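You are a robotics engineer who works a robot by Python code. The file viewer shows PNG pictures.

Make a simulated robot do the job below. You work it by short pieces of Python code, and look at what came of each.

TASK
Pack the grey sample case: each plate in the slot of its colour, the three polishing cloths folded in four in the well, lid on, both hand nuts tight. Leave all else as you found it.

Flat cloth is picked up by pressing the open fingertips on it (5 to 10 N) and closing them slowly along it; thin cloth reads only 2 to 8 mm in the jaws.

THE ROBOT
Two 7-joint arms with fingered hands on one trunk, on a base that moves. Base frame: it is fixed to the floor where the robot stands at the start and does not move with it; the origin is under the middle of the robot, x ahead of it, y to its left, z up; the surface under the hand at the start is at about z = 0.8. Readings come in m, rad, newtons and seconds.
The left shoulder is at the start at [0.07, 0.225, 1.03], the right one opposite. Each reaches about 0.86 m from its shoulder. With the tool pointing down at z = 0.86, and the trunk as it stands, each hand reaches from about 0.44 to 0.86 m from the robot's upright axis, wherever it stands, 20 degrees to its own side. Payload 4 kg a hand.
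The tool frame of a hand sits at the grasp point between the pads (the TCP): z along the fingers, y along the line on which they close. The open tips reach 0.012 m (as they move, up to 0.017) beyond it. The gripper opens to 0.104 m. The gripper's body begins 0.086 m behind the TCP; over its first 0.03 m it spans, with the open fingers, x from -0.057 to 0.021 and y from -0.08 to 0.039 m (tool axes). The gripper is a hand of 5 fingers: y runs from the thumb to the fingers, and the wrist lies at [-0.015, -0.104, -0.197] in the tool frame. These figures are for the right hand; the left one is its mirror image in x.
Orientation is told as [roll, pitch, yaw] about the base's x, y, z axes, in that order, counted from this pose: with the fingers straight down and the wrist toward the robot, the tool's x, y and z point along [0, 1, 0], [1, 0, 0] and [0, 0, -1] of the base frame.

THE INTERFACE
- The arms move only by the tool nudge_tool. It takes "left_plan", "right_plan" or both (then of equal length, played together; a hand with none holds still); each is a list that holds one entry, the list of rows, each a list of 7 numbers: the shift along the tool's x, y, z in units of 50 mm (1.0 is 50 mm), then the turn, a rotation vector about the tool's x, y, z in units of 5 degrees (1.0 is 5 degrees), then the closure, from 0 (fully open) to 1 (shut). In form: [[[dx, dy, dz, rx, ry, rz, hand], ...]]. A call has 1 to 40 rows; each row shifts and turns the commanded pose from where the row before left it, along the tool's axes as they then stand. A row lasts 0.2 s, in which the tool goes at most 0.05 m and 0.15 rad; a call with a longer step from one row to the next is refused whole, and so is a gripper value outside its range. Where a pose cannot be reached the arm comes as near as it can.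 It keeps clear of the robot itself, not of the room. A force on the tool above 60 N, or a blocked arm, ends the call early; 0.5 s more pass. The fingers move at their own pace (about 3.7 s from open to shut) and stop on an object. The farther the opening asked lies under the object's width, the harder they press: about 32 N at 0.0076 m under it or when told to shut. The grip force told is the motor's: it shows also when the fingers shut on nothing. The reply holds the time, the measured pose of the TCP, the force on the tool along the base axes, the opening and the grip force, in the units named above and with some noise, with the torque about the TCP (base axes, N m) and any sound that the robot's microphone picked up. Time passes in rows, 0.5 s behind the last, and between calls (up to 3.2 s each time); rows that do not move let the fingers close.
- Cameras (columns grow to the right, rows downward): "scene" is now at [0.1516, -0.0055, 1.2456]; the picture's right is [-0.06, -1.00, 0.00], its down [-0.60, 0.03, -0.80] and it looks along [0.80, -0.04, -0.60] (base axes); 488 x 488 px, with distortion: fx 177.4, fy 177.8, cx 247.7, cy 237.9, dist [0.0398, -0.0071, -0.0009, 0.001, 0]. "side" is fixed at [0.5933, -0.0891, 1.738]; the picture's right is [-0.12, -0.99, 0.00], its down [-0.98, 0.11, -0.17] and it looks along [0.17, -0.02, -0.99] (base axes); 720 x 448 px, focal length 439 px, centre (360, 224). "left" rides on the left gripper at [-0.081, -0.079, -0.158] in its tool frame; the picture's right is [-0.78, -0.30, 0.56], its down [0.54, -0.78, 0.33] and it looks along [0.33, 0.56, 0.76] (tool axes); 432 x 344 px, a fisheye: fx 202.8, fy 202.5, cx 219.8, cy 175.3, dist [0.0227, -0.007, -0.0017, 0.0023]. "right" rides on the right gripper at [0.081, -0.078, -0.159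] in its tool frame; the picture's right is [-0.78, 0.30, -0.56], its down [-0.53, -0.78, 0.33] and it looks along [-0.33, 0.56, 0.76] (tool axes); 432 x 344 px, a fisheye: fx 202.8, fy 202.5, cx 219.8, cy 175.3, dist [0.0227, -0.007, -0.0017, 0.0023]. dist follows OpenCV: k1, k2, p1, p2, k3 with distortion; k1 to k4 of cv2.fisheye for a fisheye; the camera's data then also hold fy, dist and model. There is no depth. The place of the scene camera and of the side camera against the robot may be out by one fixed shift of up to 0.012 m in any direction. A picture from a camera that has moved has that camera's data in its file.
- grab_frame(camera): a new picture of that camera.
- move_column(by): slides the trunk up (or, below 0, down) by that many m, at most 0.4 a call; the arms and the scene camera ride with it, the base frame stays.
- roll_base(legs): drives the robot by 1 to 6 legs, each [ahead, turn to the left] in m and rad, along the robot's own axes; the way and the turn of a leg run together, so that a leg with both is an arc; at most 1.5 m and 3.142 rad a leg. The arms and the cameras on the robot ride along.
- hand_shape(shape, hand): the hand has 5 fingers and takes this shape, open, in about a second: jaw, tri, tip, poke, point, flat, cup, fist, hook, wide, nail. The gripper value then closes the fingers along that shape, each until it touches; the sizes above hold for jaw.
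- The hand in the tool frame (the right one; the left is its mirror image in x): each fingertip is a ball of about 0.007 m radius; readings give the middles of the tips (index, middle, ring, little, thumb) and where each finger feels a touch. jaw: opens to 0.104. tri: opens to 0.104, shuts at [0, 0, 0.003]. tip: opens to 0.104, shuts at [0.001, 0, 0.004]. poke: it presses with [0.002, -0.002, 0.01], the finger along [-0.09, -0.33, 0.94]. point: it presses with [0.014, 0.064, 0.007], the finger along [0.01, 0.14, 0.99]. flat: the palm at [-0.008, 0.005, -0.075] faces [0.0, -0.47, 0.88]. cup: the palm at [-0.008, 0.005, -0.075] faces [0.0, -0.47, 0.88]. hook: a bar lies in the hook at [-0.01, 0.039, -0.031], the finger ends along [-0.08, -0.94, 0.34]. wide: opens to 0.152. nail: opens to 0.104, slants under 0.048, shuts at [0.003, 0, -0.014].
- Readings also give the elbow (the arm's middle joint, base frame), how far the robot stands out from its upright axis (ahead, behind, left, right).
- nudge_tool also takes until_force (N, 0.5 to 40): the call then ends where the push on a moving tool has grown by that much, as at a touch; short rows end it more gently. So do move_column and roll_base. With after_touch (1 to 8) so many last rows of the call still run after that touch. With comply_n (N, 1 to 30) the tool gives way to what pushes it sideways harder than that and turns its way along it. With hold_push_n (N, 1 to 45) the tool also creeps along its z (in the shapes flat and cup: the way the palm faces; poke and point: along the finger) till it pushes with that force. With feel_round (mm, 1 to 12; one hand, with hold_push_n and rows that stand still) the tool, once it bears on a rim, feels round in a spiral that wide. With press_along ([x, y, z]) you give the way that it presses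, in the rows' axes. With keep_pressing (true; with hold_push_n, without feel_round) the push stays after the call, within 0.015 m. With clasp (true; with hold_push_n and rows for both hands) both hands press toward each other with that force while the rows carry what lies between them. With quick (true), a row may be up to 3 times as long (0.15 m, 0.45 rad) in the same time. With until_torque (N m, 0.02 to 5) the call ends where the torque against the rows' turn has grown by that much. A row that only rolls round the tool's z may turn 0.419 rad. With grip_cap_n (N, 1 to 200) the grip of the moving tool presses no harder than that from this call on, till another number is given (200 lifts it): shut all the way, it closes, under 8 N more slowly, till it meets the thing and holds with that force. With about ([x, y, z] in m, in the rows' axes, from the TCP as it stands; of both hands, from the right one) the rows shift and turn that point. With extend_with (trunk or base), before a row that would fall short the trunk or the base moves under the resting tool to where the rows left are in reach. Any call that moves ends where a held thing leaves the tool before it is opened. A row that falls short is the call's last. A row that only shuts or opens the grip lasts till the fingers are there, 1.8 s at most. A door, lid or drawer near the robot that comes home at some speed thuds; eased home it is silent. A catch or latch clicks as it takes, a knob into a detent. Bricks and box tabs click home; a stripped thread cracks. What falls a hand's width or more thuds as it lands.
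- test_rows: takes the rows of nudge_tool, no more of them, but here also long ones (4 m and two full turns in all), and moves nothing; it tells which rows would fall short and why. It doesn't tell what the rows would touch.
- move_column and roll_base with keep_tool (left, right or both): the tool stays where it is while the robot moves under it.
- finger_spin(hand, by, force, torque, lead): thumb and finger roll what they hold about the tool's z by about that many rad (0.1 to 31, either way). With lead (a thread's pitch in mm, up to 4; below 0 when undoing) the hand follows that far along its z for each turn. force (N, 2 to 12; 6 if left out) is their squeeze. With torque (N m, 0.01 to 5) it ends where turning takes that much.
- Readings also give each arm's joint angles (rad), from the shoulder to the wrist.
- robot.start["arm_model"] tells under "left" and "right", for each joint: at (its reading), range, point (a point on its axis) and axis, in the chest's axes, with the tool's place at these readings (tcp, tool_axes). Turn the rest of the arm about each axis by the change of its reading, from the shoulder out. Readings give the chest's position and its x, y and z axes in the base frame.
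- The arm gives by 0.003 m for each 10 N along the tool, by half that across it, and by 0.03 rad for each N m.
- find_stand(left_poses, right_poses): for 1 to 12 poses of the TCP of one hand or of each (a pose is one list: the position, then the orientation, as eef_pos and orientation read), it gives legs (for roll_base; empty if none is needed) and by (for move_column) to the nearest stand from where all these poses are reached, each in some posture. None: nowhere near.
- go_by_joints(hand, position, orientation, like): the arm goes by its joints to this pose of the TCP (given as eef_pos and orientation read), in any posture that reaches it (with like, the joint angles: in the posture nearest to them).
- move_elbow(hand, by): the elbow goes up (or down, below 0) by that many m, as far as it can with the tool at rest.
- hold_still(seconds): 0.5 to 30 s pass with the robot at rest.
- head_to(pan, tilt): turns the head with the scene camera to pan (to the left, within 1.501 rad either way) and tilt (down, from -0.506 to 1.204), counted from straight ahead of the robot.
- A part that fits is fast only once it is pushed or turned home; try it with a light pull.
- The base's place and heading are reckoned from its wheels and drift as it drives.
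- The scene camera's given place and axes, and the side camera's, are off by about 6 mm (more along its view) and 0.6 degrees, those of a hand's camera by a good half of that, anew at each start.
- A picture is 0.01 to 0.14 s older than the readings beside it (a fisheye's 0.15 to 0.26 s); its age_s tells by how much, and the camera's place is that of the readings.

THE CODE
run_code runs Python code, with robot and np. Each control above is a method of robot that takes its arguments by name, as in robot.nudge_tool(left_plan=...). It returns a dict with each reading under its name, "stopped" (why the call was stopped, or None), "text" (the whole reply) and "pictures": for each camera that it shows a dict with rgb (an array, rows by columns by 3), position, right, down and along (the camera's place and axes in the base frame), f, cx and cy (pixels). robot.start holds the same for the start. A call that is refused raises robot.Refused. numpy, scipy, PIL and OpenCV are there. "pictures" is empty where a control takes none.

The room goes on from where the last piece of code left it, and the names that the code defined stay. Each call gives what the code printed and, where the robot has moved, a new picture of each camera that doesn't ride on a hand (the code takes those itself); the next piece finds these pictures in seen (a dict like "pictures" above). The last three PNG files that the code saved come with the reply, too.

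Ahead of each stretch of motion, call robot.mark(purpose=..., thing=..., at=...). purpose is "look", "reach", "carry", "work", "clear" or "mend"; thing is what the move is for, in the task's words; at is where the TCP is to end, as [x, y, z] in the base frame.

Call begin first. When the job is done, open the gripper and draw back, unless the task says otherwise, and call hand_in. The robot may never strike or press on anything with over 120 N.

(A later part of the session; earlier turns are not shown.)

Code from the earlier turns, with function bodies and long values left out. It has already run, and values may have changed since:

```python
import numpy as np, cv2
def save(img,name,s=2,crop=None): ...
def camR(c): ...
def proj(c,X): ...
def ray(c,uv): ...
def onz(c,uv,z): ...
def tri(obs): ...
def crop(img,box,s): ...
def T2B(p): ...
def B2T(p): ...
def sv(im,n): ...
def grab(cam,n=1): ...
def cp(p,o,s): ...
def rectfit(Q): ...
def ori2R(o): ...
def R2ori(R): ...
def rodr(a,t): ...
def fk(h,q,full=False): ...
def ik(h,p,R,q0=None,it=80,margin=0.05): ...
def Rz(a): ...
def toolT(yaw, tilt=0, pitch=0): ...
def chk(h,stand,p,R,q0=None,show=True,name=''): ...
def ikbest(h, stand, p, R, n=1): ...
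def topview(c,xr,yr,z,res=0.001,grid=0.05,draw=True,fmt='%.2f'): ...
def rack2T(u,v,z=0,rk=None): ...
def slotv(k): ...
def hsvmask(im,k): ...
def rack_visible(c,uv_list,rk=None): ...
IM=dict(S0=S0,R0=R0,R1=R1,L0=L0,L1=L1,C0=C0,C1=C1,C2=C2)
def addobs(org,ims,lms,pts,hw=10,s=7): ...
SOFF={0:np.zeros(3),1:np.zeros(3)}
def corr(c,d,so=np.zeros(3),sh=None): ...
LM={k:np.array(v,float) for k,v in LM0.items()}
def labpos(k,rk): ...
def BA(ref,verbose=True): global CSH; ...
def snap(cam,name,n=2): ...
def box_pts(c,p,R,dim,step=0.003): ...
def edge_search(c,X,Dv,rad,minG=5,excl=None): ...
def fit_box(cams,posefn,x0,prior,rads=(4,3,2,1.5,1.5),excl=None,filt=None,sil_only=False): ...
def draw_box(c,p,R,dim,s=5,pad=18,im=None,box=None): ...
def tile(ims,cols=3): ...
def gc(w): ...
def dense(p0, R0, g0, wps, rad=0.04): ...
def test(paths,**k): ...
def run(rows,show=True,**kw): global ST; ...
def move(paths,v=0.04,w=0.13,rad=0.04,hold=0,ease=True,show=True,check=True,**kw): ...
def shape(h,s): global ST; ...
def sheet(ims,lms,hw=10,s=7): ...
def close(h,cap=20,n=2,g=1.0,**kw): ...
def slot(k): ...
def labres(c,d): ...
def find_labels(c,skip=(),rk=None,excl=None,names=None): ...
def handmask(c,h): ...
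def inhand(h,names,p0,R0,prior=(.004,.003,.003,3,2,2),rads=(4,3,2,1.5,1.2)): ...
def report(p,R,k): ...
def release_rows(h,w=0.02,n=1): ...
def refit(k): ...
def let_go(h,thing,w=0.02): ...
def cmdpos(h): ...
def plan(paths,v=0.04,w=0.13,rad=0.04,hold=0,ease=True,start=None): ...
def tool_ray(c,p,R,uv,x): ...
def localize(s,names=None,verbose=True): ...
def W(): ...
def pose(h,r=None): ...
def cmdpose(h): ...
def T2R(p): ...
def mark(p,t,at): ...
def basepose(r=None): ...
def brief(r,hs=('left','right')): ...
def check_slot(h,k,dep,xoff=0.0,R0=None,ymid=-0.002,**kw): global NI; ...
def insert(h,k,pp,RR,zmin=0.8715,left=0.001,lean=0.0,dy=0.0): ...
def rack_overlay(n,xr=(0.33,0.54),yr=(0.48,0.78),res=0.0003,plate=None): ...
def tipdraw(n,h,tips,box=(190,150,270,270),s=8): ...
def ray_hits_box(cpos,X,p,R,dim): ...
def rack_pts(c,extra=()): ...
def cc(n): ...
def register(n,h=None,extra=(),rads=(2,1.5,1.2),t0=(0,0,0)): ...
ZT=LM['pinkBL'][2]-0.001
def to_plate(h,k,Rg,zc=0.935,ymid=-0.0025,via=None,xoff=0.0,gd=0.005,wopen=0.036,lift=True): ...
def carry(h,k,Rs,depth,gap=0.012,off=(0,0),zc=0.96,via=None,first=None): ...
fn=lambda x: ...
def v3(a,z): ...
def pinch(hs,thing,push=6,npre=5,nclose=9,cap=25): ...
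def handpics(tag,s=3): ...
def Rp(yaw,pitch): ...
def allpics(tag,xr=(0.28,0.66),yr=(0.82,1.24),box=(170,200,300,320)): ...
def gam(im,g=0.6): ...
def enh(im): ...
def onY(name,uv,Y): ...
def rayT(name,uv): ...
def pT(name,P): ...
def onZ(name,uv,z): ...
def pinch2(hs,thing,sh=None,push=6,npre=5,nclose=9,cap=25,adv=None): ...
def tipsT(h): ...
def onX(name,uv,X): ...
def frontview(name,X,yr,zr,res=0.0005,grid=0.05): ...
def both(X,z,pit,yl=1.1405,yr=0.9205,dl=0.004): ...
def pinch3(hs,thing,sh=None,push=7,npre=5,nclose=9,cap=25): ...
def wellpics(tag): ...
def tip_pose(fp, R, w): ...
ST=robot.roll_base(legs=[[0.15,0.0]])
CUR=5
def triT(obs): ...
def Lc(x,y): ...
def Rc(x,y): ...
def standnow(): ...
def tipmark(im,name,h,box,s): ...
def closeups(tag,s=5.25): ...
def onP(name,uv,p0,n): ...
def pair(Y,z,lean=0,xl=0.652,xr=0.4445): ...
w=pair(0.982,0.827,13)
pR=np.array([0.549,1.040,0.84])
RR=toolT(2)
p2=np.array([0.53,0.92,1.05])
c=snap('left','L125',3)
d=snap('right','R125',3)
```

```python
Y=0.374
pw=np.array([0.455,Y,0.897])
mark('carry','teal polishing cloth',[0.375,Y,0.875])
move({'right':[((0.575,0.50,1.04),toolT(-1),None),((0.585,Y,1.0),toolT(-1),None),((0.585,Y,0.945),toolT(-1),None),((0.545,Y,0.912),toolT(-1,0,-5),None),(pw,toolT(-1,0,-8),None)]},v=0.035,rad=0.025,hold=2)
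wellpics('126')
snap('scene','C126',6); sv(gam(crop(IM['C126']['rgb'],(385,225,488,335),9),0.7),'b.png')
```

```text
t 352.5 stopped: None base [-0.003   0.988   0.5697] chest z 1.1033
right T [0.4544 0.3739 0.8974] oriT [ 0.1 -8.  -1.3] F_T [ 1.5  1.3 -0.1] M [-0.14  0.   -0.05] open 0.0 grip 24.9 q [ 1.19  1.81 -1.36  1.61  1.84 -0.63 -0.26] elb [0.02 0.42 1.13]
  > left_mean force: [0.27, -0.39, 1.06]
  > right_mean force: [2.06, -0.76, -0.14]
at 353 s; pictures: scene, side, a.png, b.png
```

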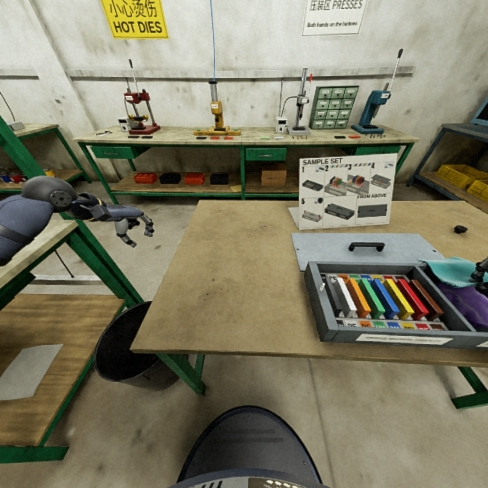

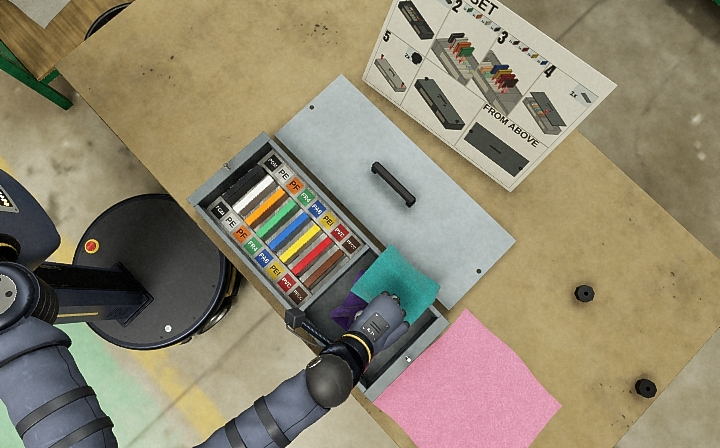

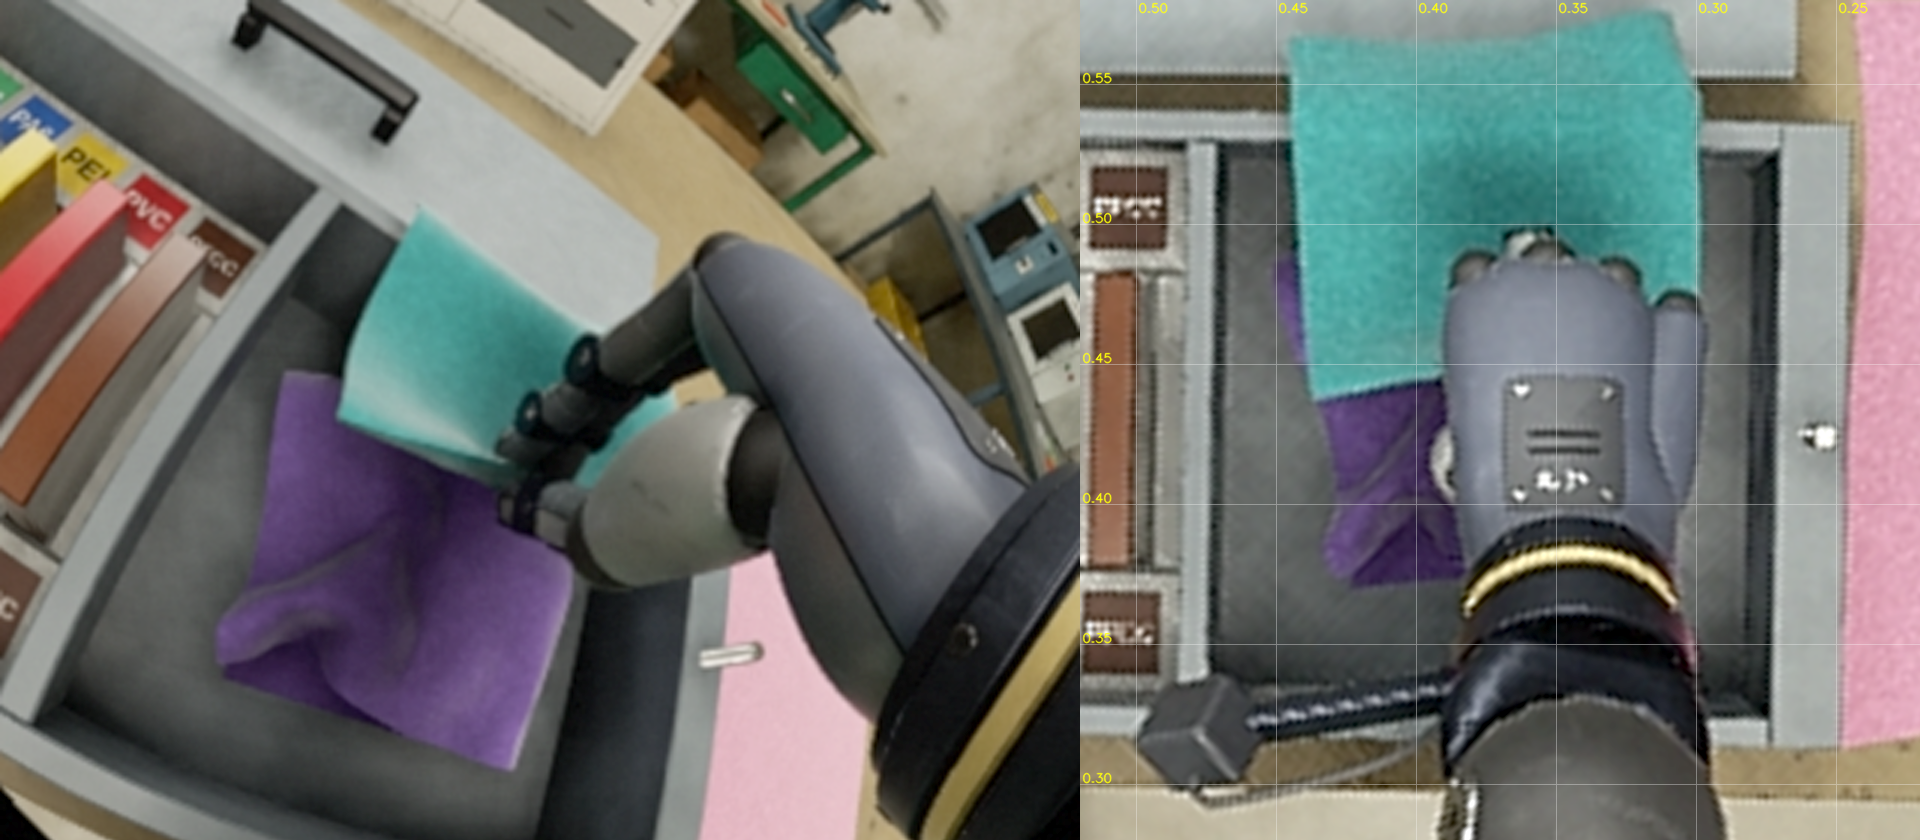

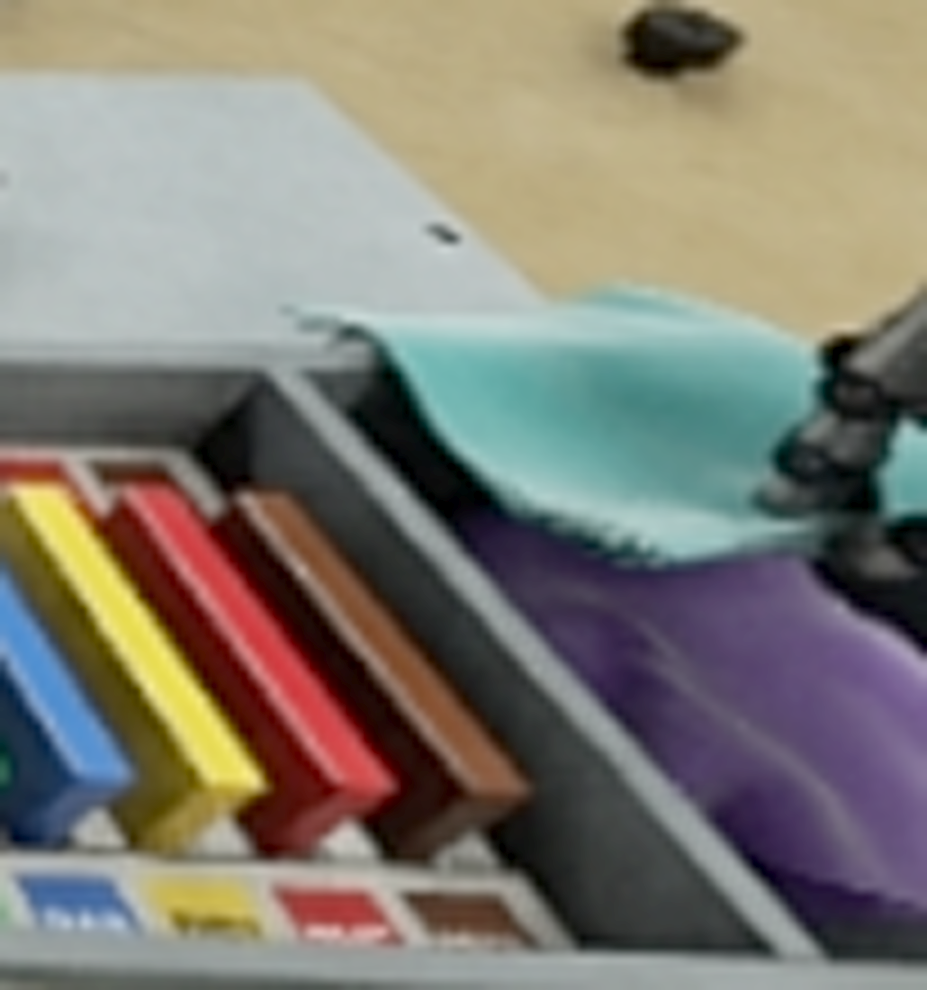

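```python
pw=np.array([0.382,Y,0.876])
mark('carry','teal polishing cloth',pw)
move({'right':[((0.42,Y,0.882),toolT(-1,0,-8),None),(pw,toolT(-1,0,-8),None)]},v=0.016,rad=0.015,hold=3)
wellpics('127')
snap('scene','C127',6); sv(gam(crop(IM['C127']['rgb'],(385,245,488,345),9),0.7),'b.png')
```

```text
t 354.7 stopped: None base [-0.003   0.988   0.5697] chest z 1.1045
right T [0.3813 0.3742 0.8762] oriT [ 0.  -8.  -1.3] F_T [ 3.2  0.7 -1.3] M [0.04 0.08 0.  ] open 0.0 grip 24.7 q [ 1.27  2.   -1.55  1.76  1.95 -0.54 -0.41] elb [-0.05  0.44  1.14]
  > left_mean force: [0.24, -0.61, 0.73]
  > right_mean force: [2.51, -2.2, -1.36]
at 355 s; pictures: scene, side, a.png, b.png
```

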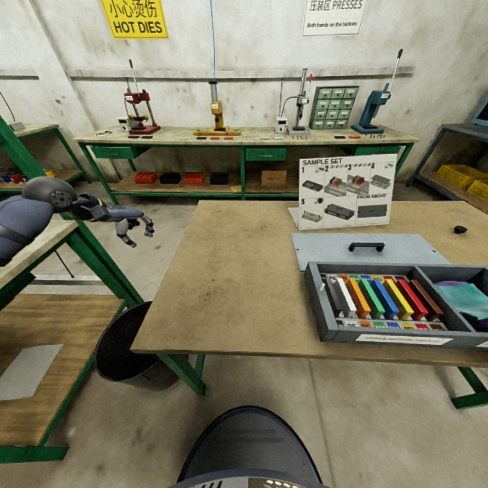

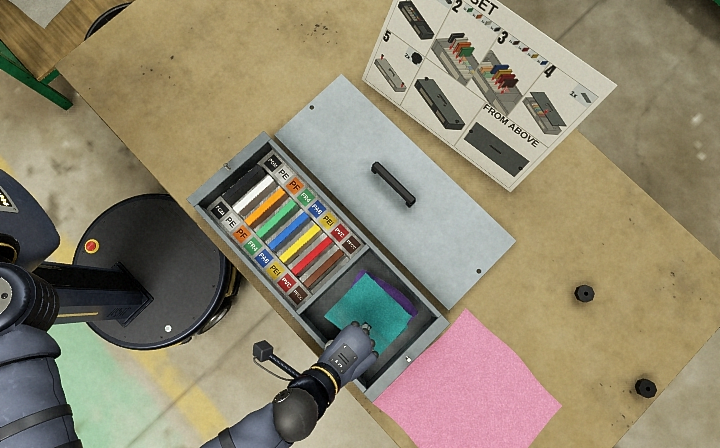

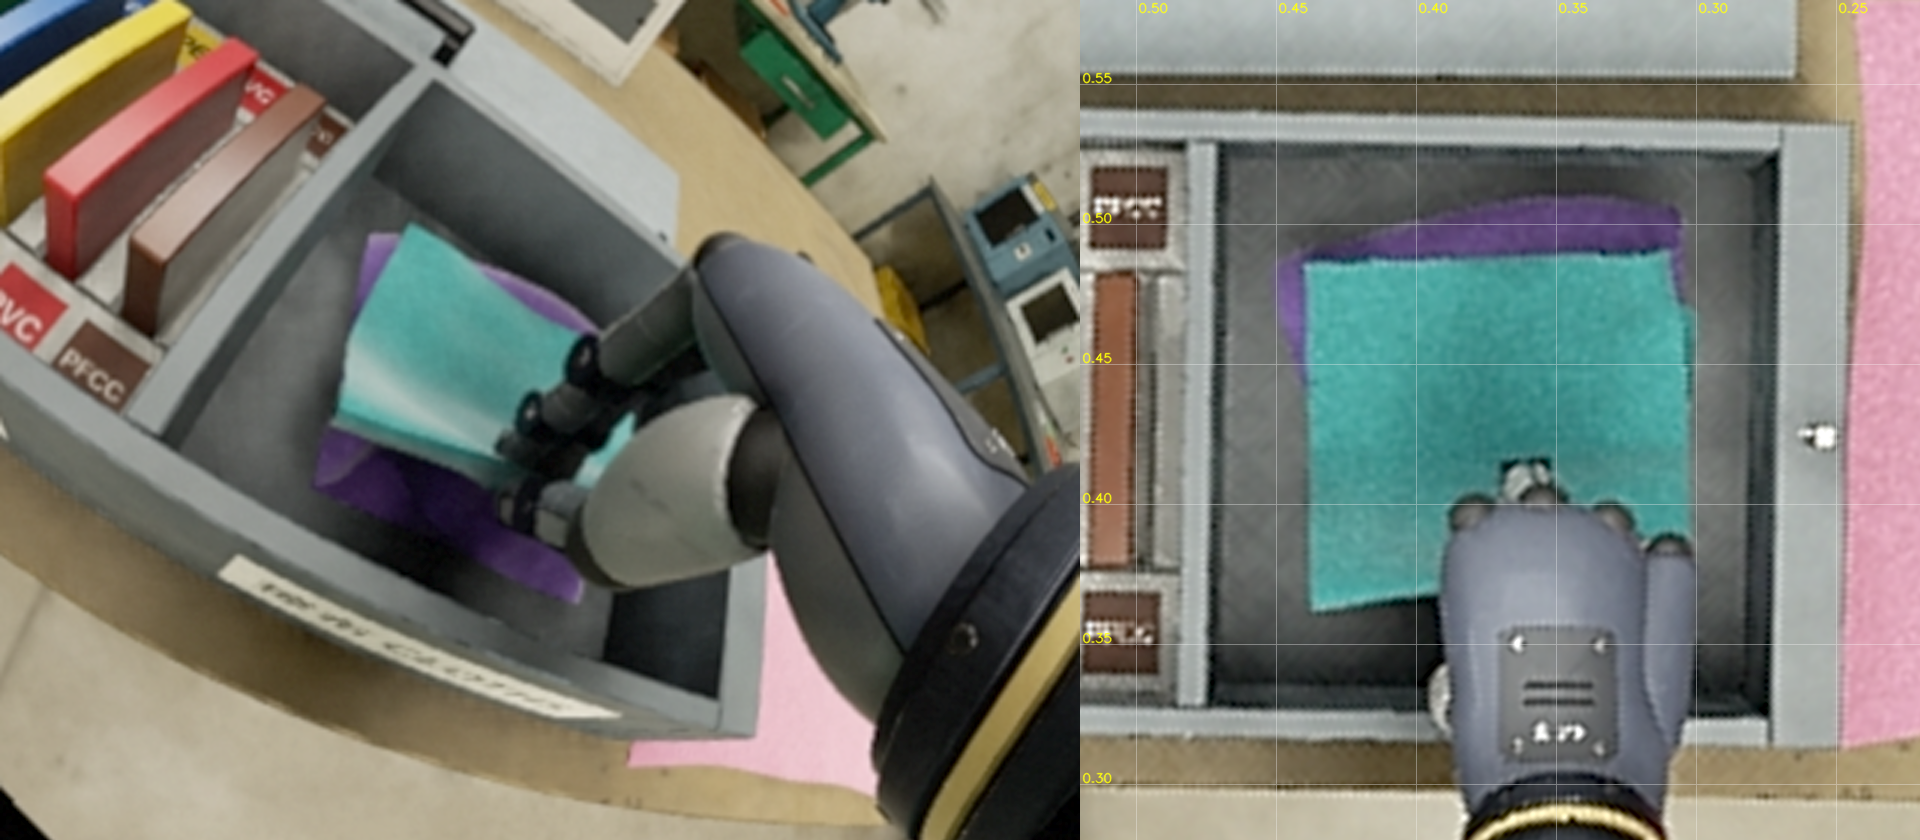

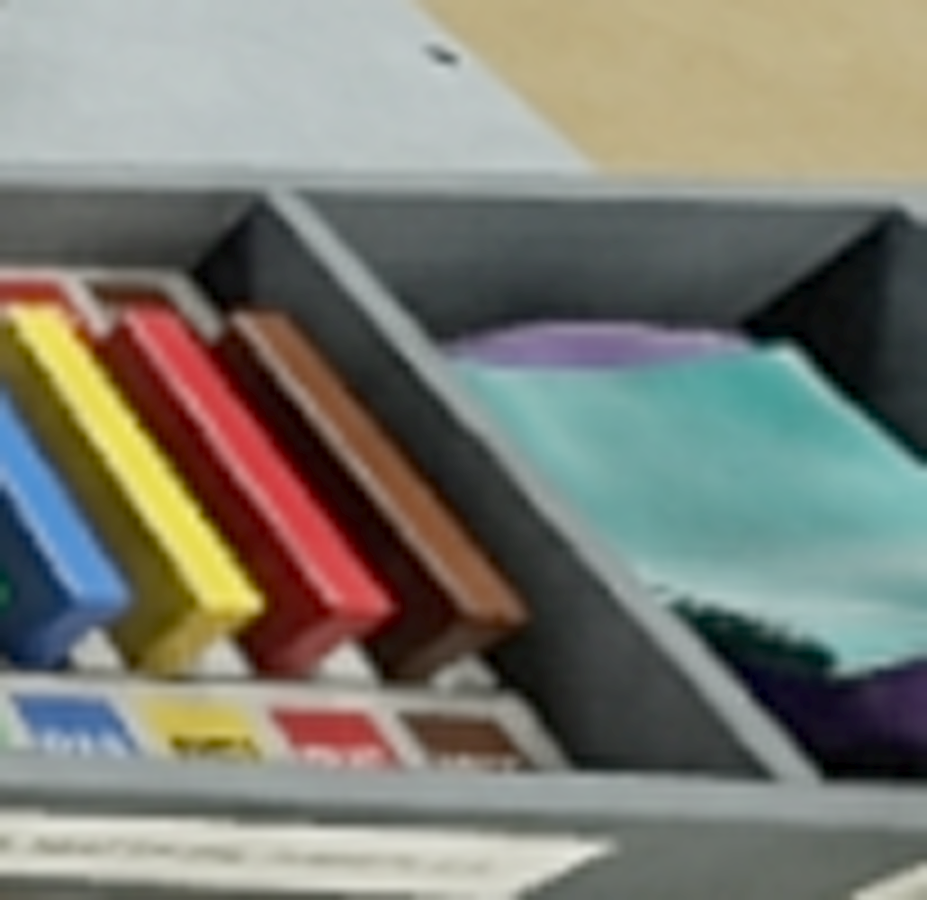

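```python
mark('clear','teal polishing cloth',[0.42,0.42,0.98])
move({'right':[((0.381,Y,0.883),toolT(-1,0,-8),gc(0.024))]},v=0.003,hold=1,show=False)
move({'right':[((0.385,Y+0.002,0.93),toolT(0,0,-5),gc(0.035)),((0.42,0.43,0.985),toolT(10),gc(0.04))]},v=0.03,hold=2)
snap('right','R128',6); snap('scene','C128',8); snap('side','S128',4)
sv(np.hstack([gam(topview(cc('R128'),(0.31,0.55),(0.25,0.49),0.84,0.24/840,0.02),0.8),gam(topview(cc('S128'),(0.31,0.55),(0.25,0.49),0.84,0.24/840,0.02),0.8)]),'a.png')
sv(gam(crop(IM['C128']['rgb'],(385,245,488,345),9),0.7),'b.png')
```

```text
t 358.5 stopped: None base [-0.003   0.988   0.5697] chest z 1.1045
right T [0.4196 0.4309 0.9849] oriT [ 0.  -0.1 10.1] F_T [ 1.1 -0.5 -0.7] M [ 0.24 -0.11 -0.04] open 0.0391 grip 0.0 q [ 1.21  1.84 -1.07  1.73  1.86 -1.08 -0.28] elb [0.   0.43 1.14]
  > left_mean force: [0.23, -0.61, 0.76]
  > right_mean force: [-0.19, -1.15, -0.85]
at 358 s; pictures: scene, side, a.png, b.png
```

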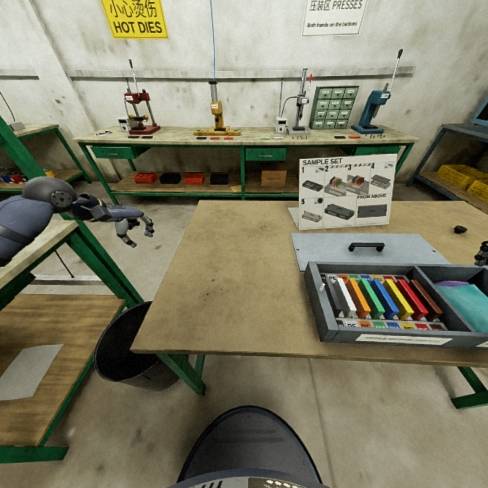

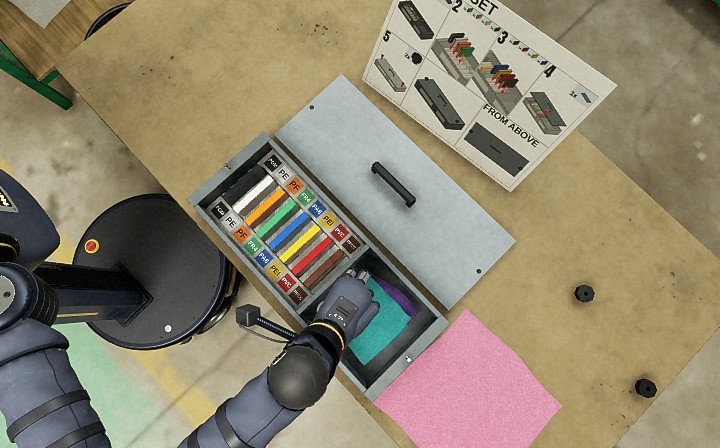

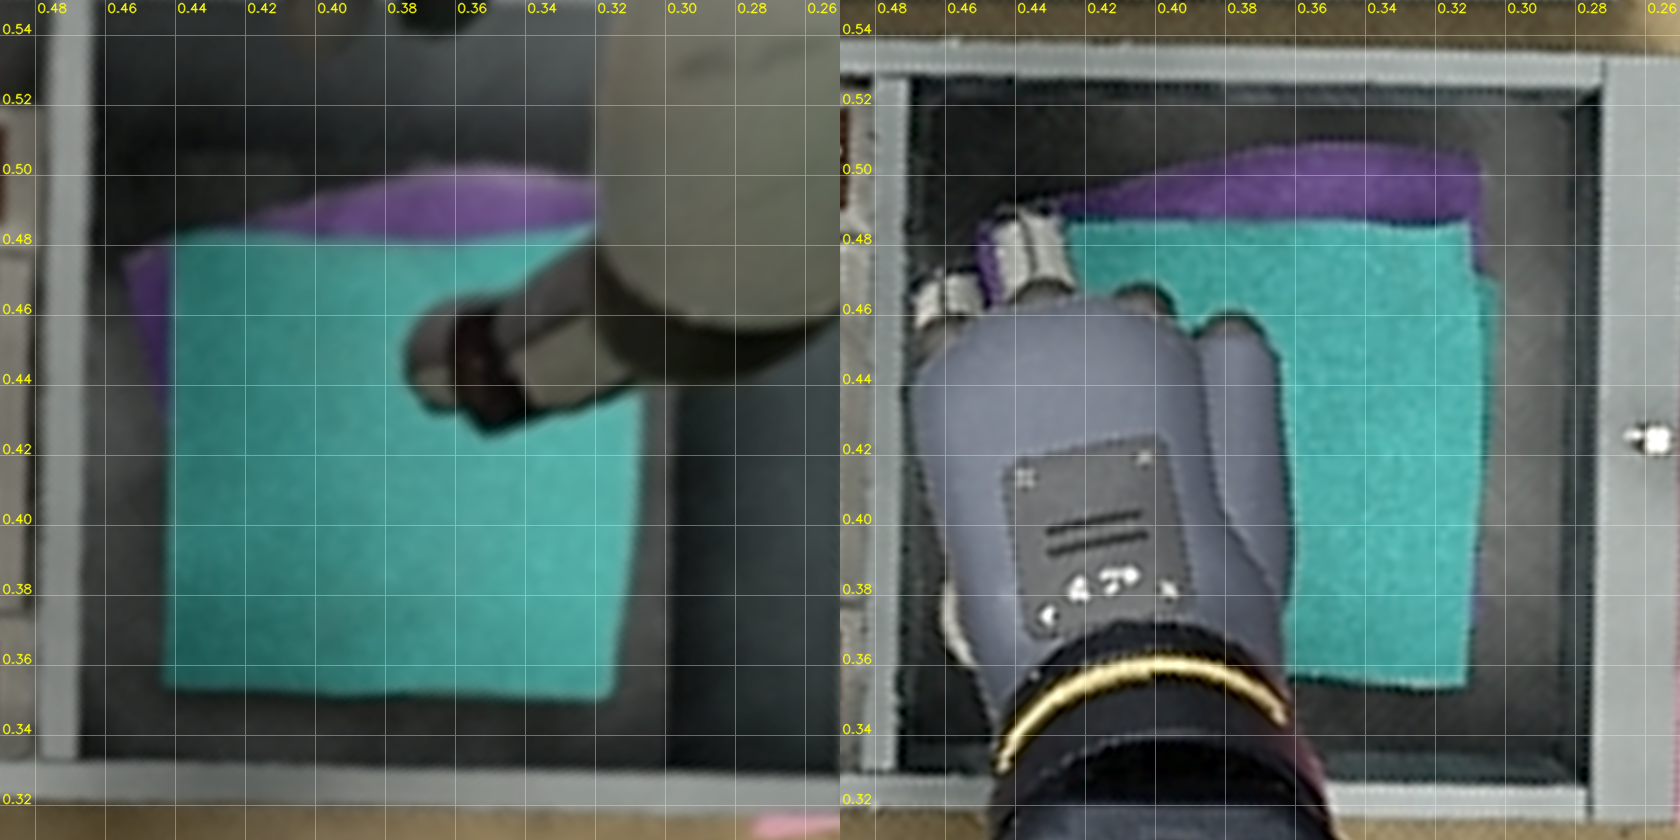

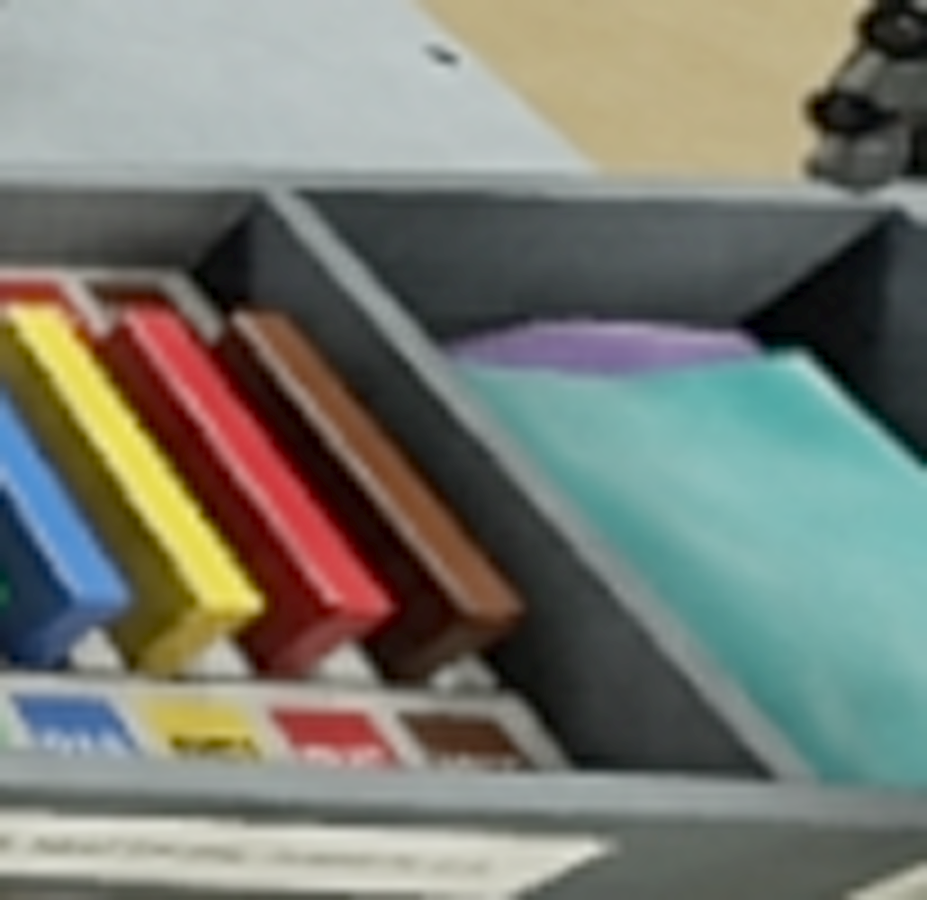

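```python
print(basepose(), CUR, SOFF)
print(pose('left')[0], pose('right')[0])
print(LM)
print(ST['text'])
```

```text
[-0.003   0.988   0.5697] 5 {0: array([-0.0009, -0.0007,  0.0006]), 1: array([0., 0., 0.]), 2: array([ 0.0016, -0.0005, -0.0053]), 3: array([ 0.0229, -0.0154,  0.0171]), 4: array([ 0.0159, -0.0054,  0.0064]), 5: array([ 0.0154, -0.001 , -0.0006])}
[0.5799 1.3297 0.9407] [0.4196 0.4309 0.9849]
{'holeL': array([0.6631, 0.7901, 0.8099]), 'holeR': array([0.6595, 0.2737, 0.8099]), 'lidBL': array([0.7675, 0.8015, 0.8101]), 'lidBR': array([0.7637, 0.2608, 0.8099]), 'studL': array([0.4353, 0.7847, 0.9075]), 'studR': array([0.4261, 0.2679, 0.9065]), 'cFL': array([0.3306, 0.7982, 0.8802]), 'cBL': array([0.5407, 0.7946, 0.8799]), 'cFR': array([0.3213, 0.2585, 0.8798]), 'cBR': array([0.5305, 0.2547, 0.88  ]), 'pinkBL': array([0.5844, 0.2402, 0.8054]), 'pinkBR': array([ 0.5804, -0.0307,  0.8049]), 'pinkFL': array([0.309 , 0.2481, 0.8048]), 'purFL': array([0.3451, 1.1755, 0.8053]), 'purFR': array([0.3274, 0.905 , 0.805 ]), 'purBL': array([0.6171, 1.1534, 0.8055]), 'purBR': array([0.5997, 0.8838, 0.8052]), 'nut1': array([0.7769, 0.0899, 0.8296]), 'cardBR': array([0.8346, 0.341 , 0.8084]), 'cardBL': array([0.789, 0.765, 0.797]), 'nut2': array([ 0.7208, -0.1177,  0.8298]), 'pinkFR': array([ 0.3066, -0.0232,  0.8054])}
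clock: 358.5
left_eef_pos: [1.3892, 0.3636, 0.9407]
left_orientation: [0.0, -0.004, -1.346]
left_wrist_force: [0.1, -0.6, 0.7]
left_mean force: [0.23, -0.61, 0.76]
left_moment: [-0.02, -0.06, 0.07]
left_opening: 0.04
left_grasp_force: 0.0
left_shape: tri
left_fingertips: [[-0.0094, 0.0266, 0.0043], [0.0078, 0.0268, 0.0041], [0.0252, -0.0077, -0.0554], [0.0356, -0.0075, -0.0624], [0.0, -0.028, 0.0032]]
left_joint angles: [1.096, 1.1, -0.831, 1.676, 1.374, -1.246, 0.017]
left_elbow: [1.301, 0.754, 1.042]
right_eef_pos: [0.5825, -0.064, 0.9849]
right_orientation: [0.0, -0.002, -0.73]
right_wrist_force: [0.3, -1.2, -0.7]
right_mean force: [-0.19, -1.15, -0.85]
right_moment: [0.06, -0.26, -0.04]
right_opening: 0.0391
right_grasp_force: 0.0
right_shape: tri
right_fingertips: [[0.0092, 0.0273, 0.0038], [-0.0094, 0.0265, 0.0038], [-0.0253, -0.0068, -0.0555], [-0.0352, -0.0077, -0.0616], [-0.0003, -0.0267, 0.0031]]
right_joint angles: [1.211, 1.843, -1.073, 1.731, 1.857, -1.077, -0.276]
right_elbow: [0.339, 0.26, 1.139]
right joints allow a turn about the tool's z of: [1.745, -1.396]
trunk travel left (down, up): [-0.599, 0.341]
robot x, y, heading: [0.7609, 0.6122, -0.897]
stands out: [0.65, 0.27, 0.59, 0.64]
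chest position: [0.7623, 0.6069, 1.1045]
chest axes: [[0.6247, -0.7808, 0.0], [0.7808, 0.6247, 0.0], [0.0, 0.0, 1.0]]
head pan, tilt: [-0.002, 0.723]
stops so far: 2
at 358 s; pictures: none, as the robot has not moved
```

```python
c=snap('side','S129',3); d=snap('scene','C129',2)
sv(crop(c['rgb'],(0,0,720,448),2),'a.png'); sv(crop(d['rgb'],(0,0,488,488),2),'b.png')
sv(topview(c,(0.2,0.95),(-0.25,0.9),ZT+0.003,0.0007,0.05),'c.png')
```

```text
at 358 s; pictures: a.png, b.png, c.png
```

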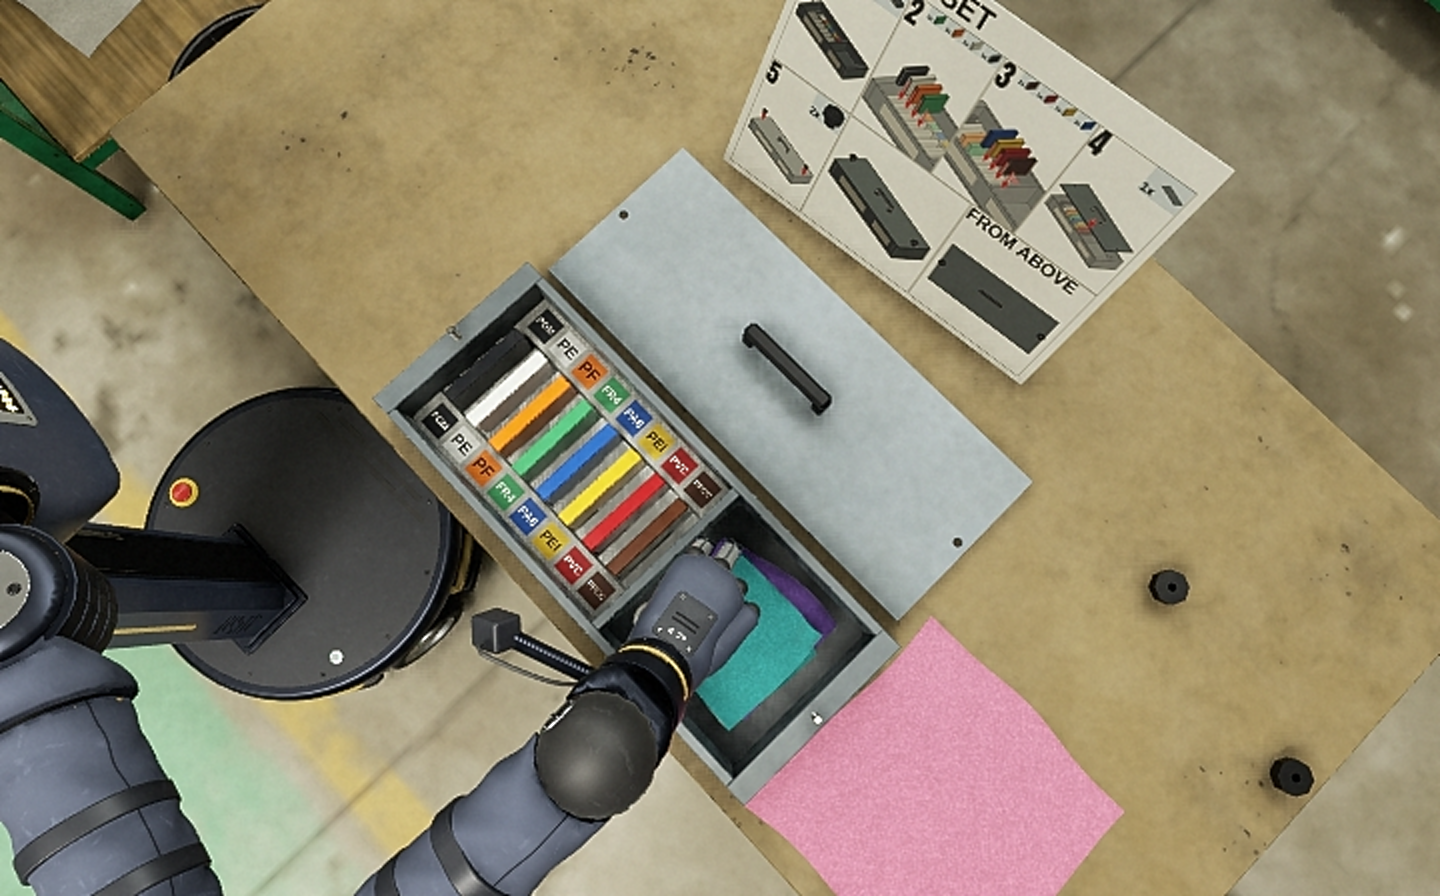

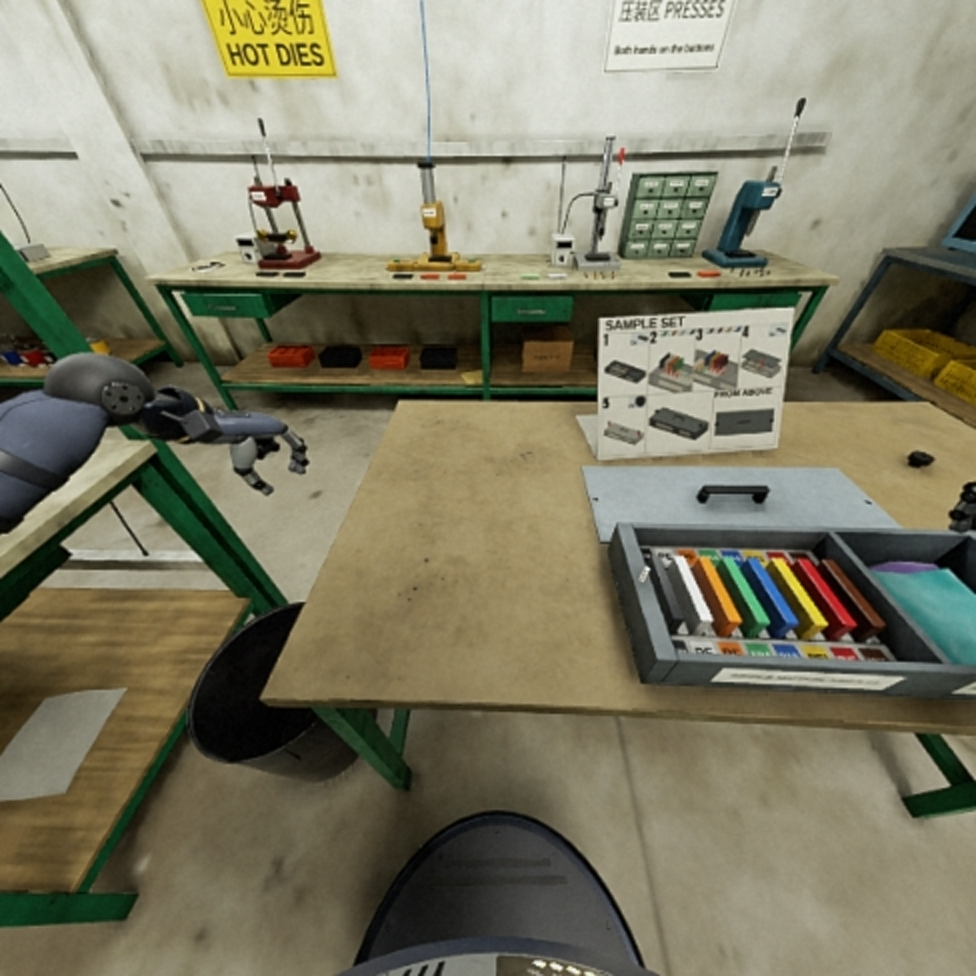

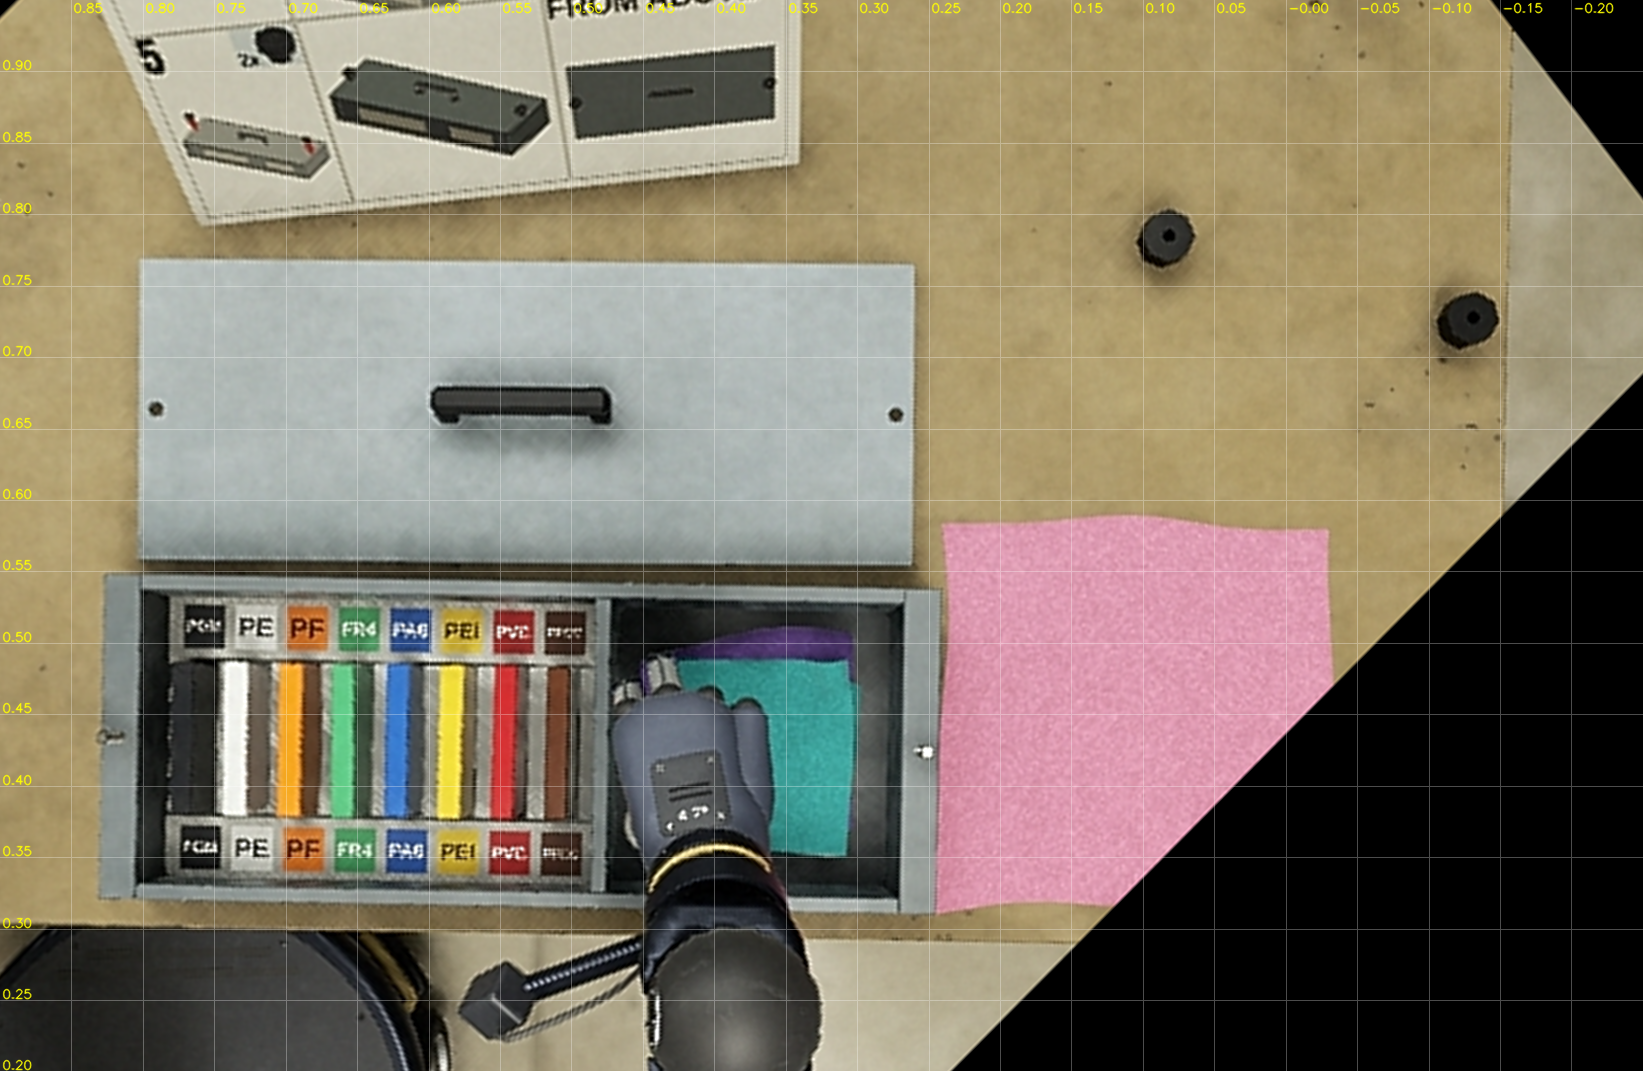

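```python
for stand in [(-0.11,0.12,0,1.104),(-0.11,0.09,0,1.104),(-0.115,0.07,0,1.104)]:
    out=[]
    for Y,z,lean in [(0.108,0.813,0),(0.108,0.965,0),(-0.04,0.93,0),(0.06,0.893,-10),(0.15,0.826,-20),(0.2,0.93,0),(0.1,0.893,10),(0.0,0.826,20)]:
        l,r=pair(Y,z,lean,0.559,0.332)
        out.append((round(ikbest('left',stand,np.array(l[0]),l[1])[1],2),round(ikbest('right',stand,np.array(r[0]),r[1])[1],2)))
    print(stand,out)
    print([round(ikbest('right',stand,np.array(p),toolT(*o))[1],2) for p,o in [((0.445,0.08,0.813),(0,0,0)),((0.445,0.08,1.05),(0,0,0)),((0.585,0.374,1.0),(0,0,0)),((0.455,0.374,0.897),(0,0,-8)),((0.285,0.374,1.035),(0,0,0)),((0.28,0.374,0.95),(0,0,0)),((0.476,0.374,0.875),(0,0,0))]])
    print([round(ikbest('left',stand,np.array(p),toolT(*o))[1],2) for p,o in [((0.445,0.08,0.813),(0,0,0)),((0.445,0.08,1.05),(0,0,0)),((0.585,0.374,1.0),(0,0,0)),((0.455,0.374,0.897),(0,0,-8)),((0.285,0.374,1.035),(0,0,0)),((0.28,0.374,0.95),(0,0,0)),((0.476,0.374,0.875),(0,0,0))]])
paths={'left':[((0.63,1.16,0.99),toolT(-55),None),((0.666,0.985,1.0),toolT(-82),None)],'right':[((0.45,0.70,1.01),toolT(50),None),((0.44,0.975,1.0),toolT(90),None)]}
print(test(paths))
```

```text
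(-0.11, 0.12, 0, 1.104) [(0.45, 0.45), (0.45, 0.45), (0, 0.45), (0.45, 0.45), (0.45, 0.45), (0.45, 0.45), (0.35, 0.45), (0, 0.45)]
[0.45, 0.45, 0, 0, 0, 0, 0]
[0.45, 0.45, 0.45, 0.45, 0.05, 0, 0.45]
(-0.11, 0.09, 0, 1.104) [(0.45, 0.45), (0.45, 0.45), (0, 0.45), (0.45, 0.45), (0.45, 0.45), (0.45, 0.45), (0.45, 0.45), (0, 0.45)]
[0.45, 0.45, 0, 0, 0, 0, 0]
[0.45, 0.45, 0.45, 0.45, 0.05, 0, 0.45]
(-0.115, 0.07, 0, 1.104) [(0.45, 0.45), (0.45, 0.45), (0, 0.45), (0.45, 0.45), (0.45, 0.45), (0.45, 0.45), (0.45, 0.45), (0, 0.45)]
[0.45, 0.45, 0, 0, 0, 0, 0]
[0.45, 0.45, 0.45, 0.45, 0.05, 0, 0.45]
16 rows; every row is in reach
True
at 358 s; pictures: scene, side
```

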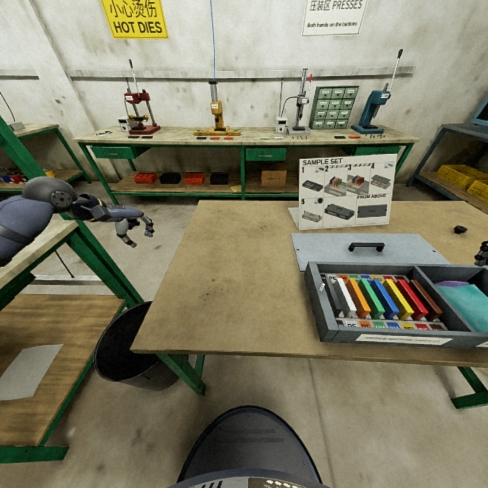

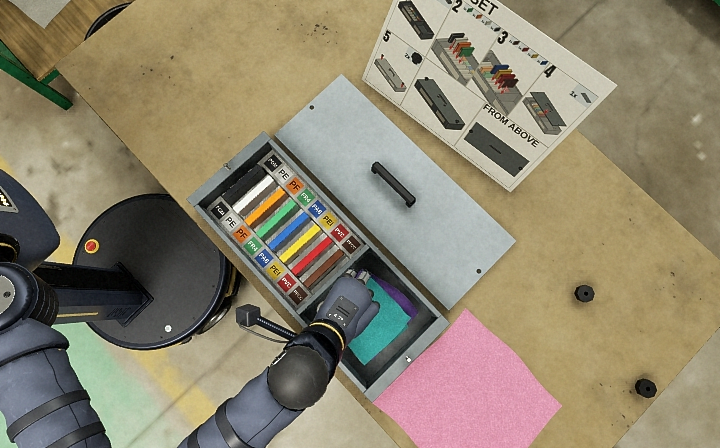

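```python
for stand in [(-0.11,0.04,0,1.104),(-0.11,0.0,0,1.104),(-0.10,0.02,0,1.104),(-0.10,0.06,-8,1.104),(-0.10,0.02,0,1.06)]:
    out=[]
    for Y,z,lean in [(0.108,0.813,0),(0.108,0.965,0),(-0.04,0.93,0),(0.06,0.893,-10),(0.15,0.826,-20),(0.2,0.93,0),(0.1,0.893,10),(0.005,0.826,20),(-0.01,0.826,13),(-0.01,0.90,10)]:
        l,r=pair(Y,z,lean,0.559,0.332)
        out.append((round(ikbest('left',stand,np.array(l[0]),l[1])[1],2),round(ikbest('right',stand,np.array(r[0]),r[1])[1],2)))
    print(stand,out)
    print([round(ikbest('left',stand,np.array(p),toolT(*o))[1],2) for p,o in [((0.445,0.07,0.813),(0,0,0)),((0.445,0.07,1.05),(0,0,0)),((0.585,0.374,1.0),(0,0,0)),((0.585,0.374,0.945),(0,0,0)),((0.455,0.374,0.897),(0,0,-8)),((0.382,0.374,0.88),(0,0,-8)),((0.285,0.374,1.035),(0,0,0)),((0.28,0.374,0.95),(0,0,0)),((0.476,0.374,0.875),(0,0,0))]])
```

```text
(-0.11, 0.04, 0, 1.104) [(0.45, 0.45), (0.45, 0.45), (0.25, 0.45), (0.45, 0.45), (0.45, 0.45), (0.45, 0.45), (0.45, 0.45), (0, 0.45), (0, 0.45), (0.25, 0.45)]
[0.45, 0.45, 0.45, 0.45, 0.45, 0.25, 0.15, 0.05, 0.45]
(-0.11, 0.0, 0, 1.104) [(0.45, 0.45), (0.45, 0.45), (0.45, 0.45), (0.45, 0.45), (0.45, 0.35), (0.45, 0.35), (0.45, 0.45), (0.25, 0.45), (0.35, 0.45), (0.35, 0.45)]
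[0.45, 0.45, 0.45, 0.45, 0.45, 0.35, 0.15, 0.05, 0.45]
(-0.1, 0.02, 0, 1.104) [(0.45, 0.45), (0.45, 0.45), (0.45, 0.45), (0.45, 0.45), (0.45, 0.35), (0.45, 0.45), (0.45, 0.45), (0.25, 0.45), (0.25, 0.45), (0.35, 0.45)]
[0.45, 0.45, 0.45, 0.45, 0.45, 0.25, 0.15, 0.05, 0.45]
(-0.1, 0.06, -8, 1.104) [(0.45, 0.45), (0.45, 0.45), (0.45, 0.45), (0.45, 0.45), (0.45, 0.35), (0.45, 0.35), (0.45, 0.45), (0.45, 0.45), (0.45, 0.45), (0.45, 0.45)]
[0.45, 0.45, 0.45, 0.45, 0.35, 0.15, 0, 0, 0.45]
(-0.1, 0.02, 0, 1.06) [(0.45, 0.45), (0.45, 0.45), (0.35, 0.45), (0.45, 0.45), (0.45, 0.35), (0.45, 0.45), (0.45, 0.45), (0.25, 0.45), (0.35, 0.45), (0.35, 0.45)]
[0.45, 0.45, 0.45, 0.45, 0.45, 0.25, 0.25, 0.05, 0.45]
at 358 s; pictures: none, as the robot has not moved
```

```python
mark('reach','pink polishing cloth',(0.332,0.112,1.0))
move(paths,v=0.045,w=0.13)
bp=basepose(); tgt=np.array([-0.105,0.012]); d=tgt-bp[:2]; ang=np.degrees(np.arctan2(d[1],d[0])); print(bp,ang,np.linalg.norm(d))
ST=robot.roll_base(legs=[[0,float(np.radians(ang-bp[2]))]]); print(ST['stopped'],basepose())
c=snap('scene','C130',2); sv(crop(c['rgb'],(0,0,488,488),2),'a.png')
```

```text
t 361.8 stopped: None base [-0.003   0.988   0.5697] chest z 1.1042
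left T [0.6663 0.9856 0.9989] oriT [  0.2   0.  -81.9] F_T [-0.7 -0.4  1.1] M [ 0.13 -0.16  0.18] open 0.04 grip 0.1 q [ 1.53  0.06 -0.95  0.7   1.54 -1.49 -0.85] elb [0.39 1.21 1.1 ]
right T [0.4404 0.9751 0.9995] oriT [ 0.1  0.2 90.2] F_T [-0.2 -0.3  0.1] M [-0.03 -0.18  0.01] open 0.0391 grip 0.0 q [ 1.42  0.56 -1.09  1.89  1.74 -1.37 -0.25] elb [0.35 0.59 1.07]
[-0.003   0.988   0.5697] -95.96358007843692 0.9813245961422428
None [  0.0033   0.9847 -98.4947]
at 366 s; pictures: scene, side, a.png
```

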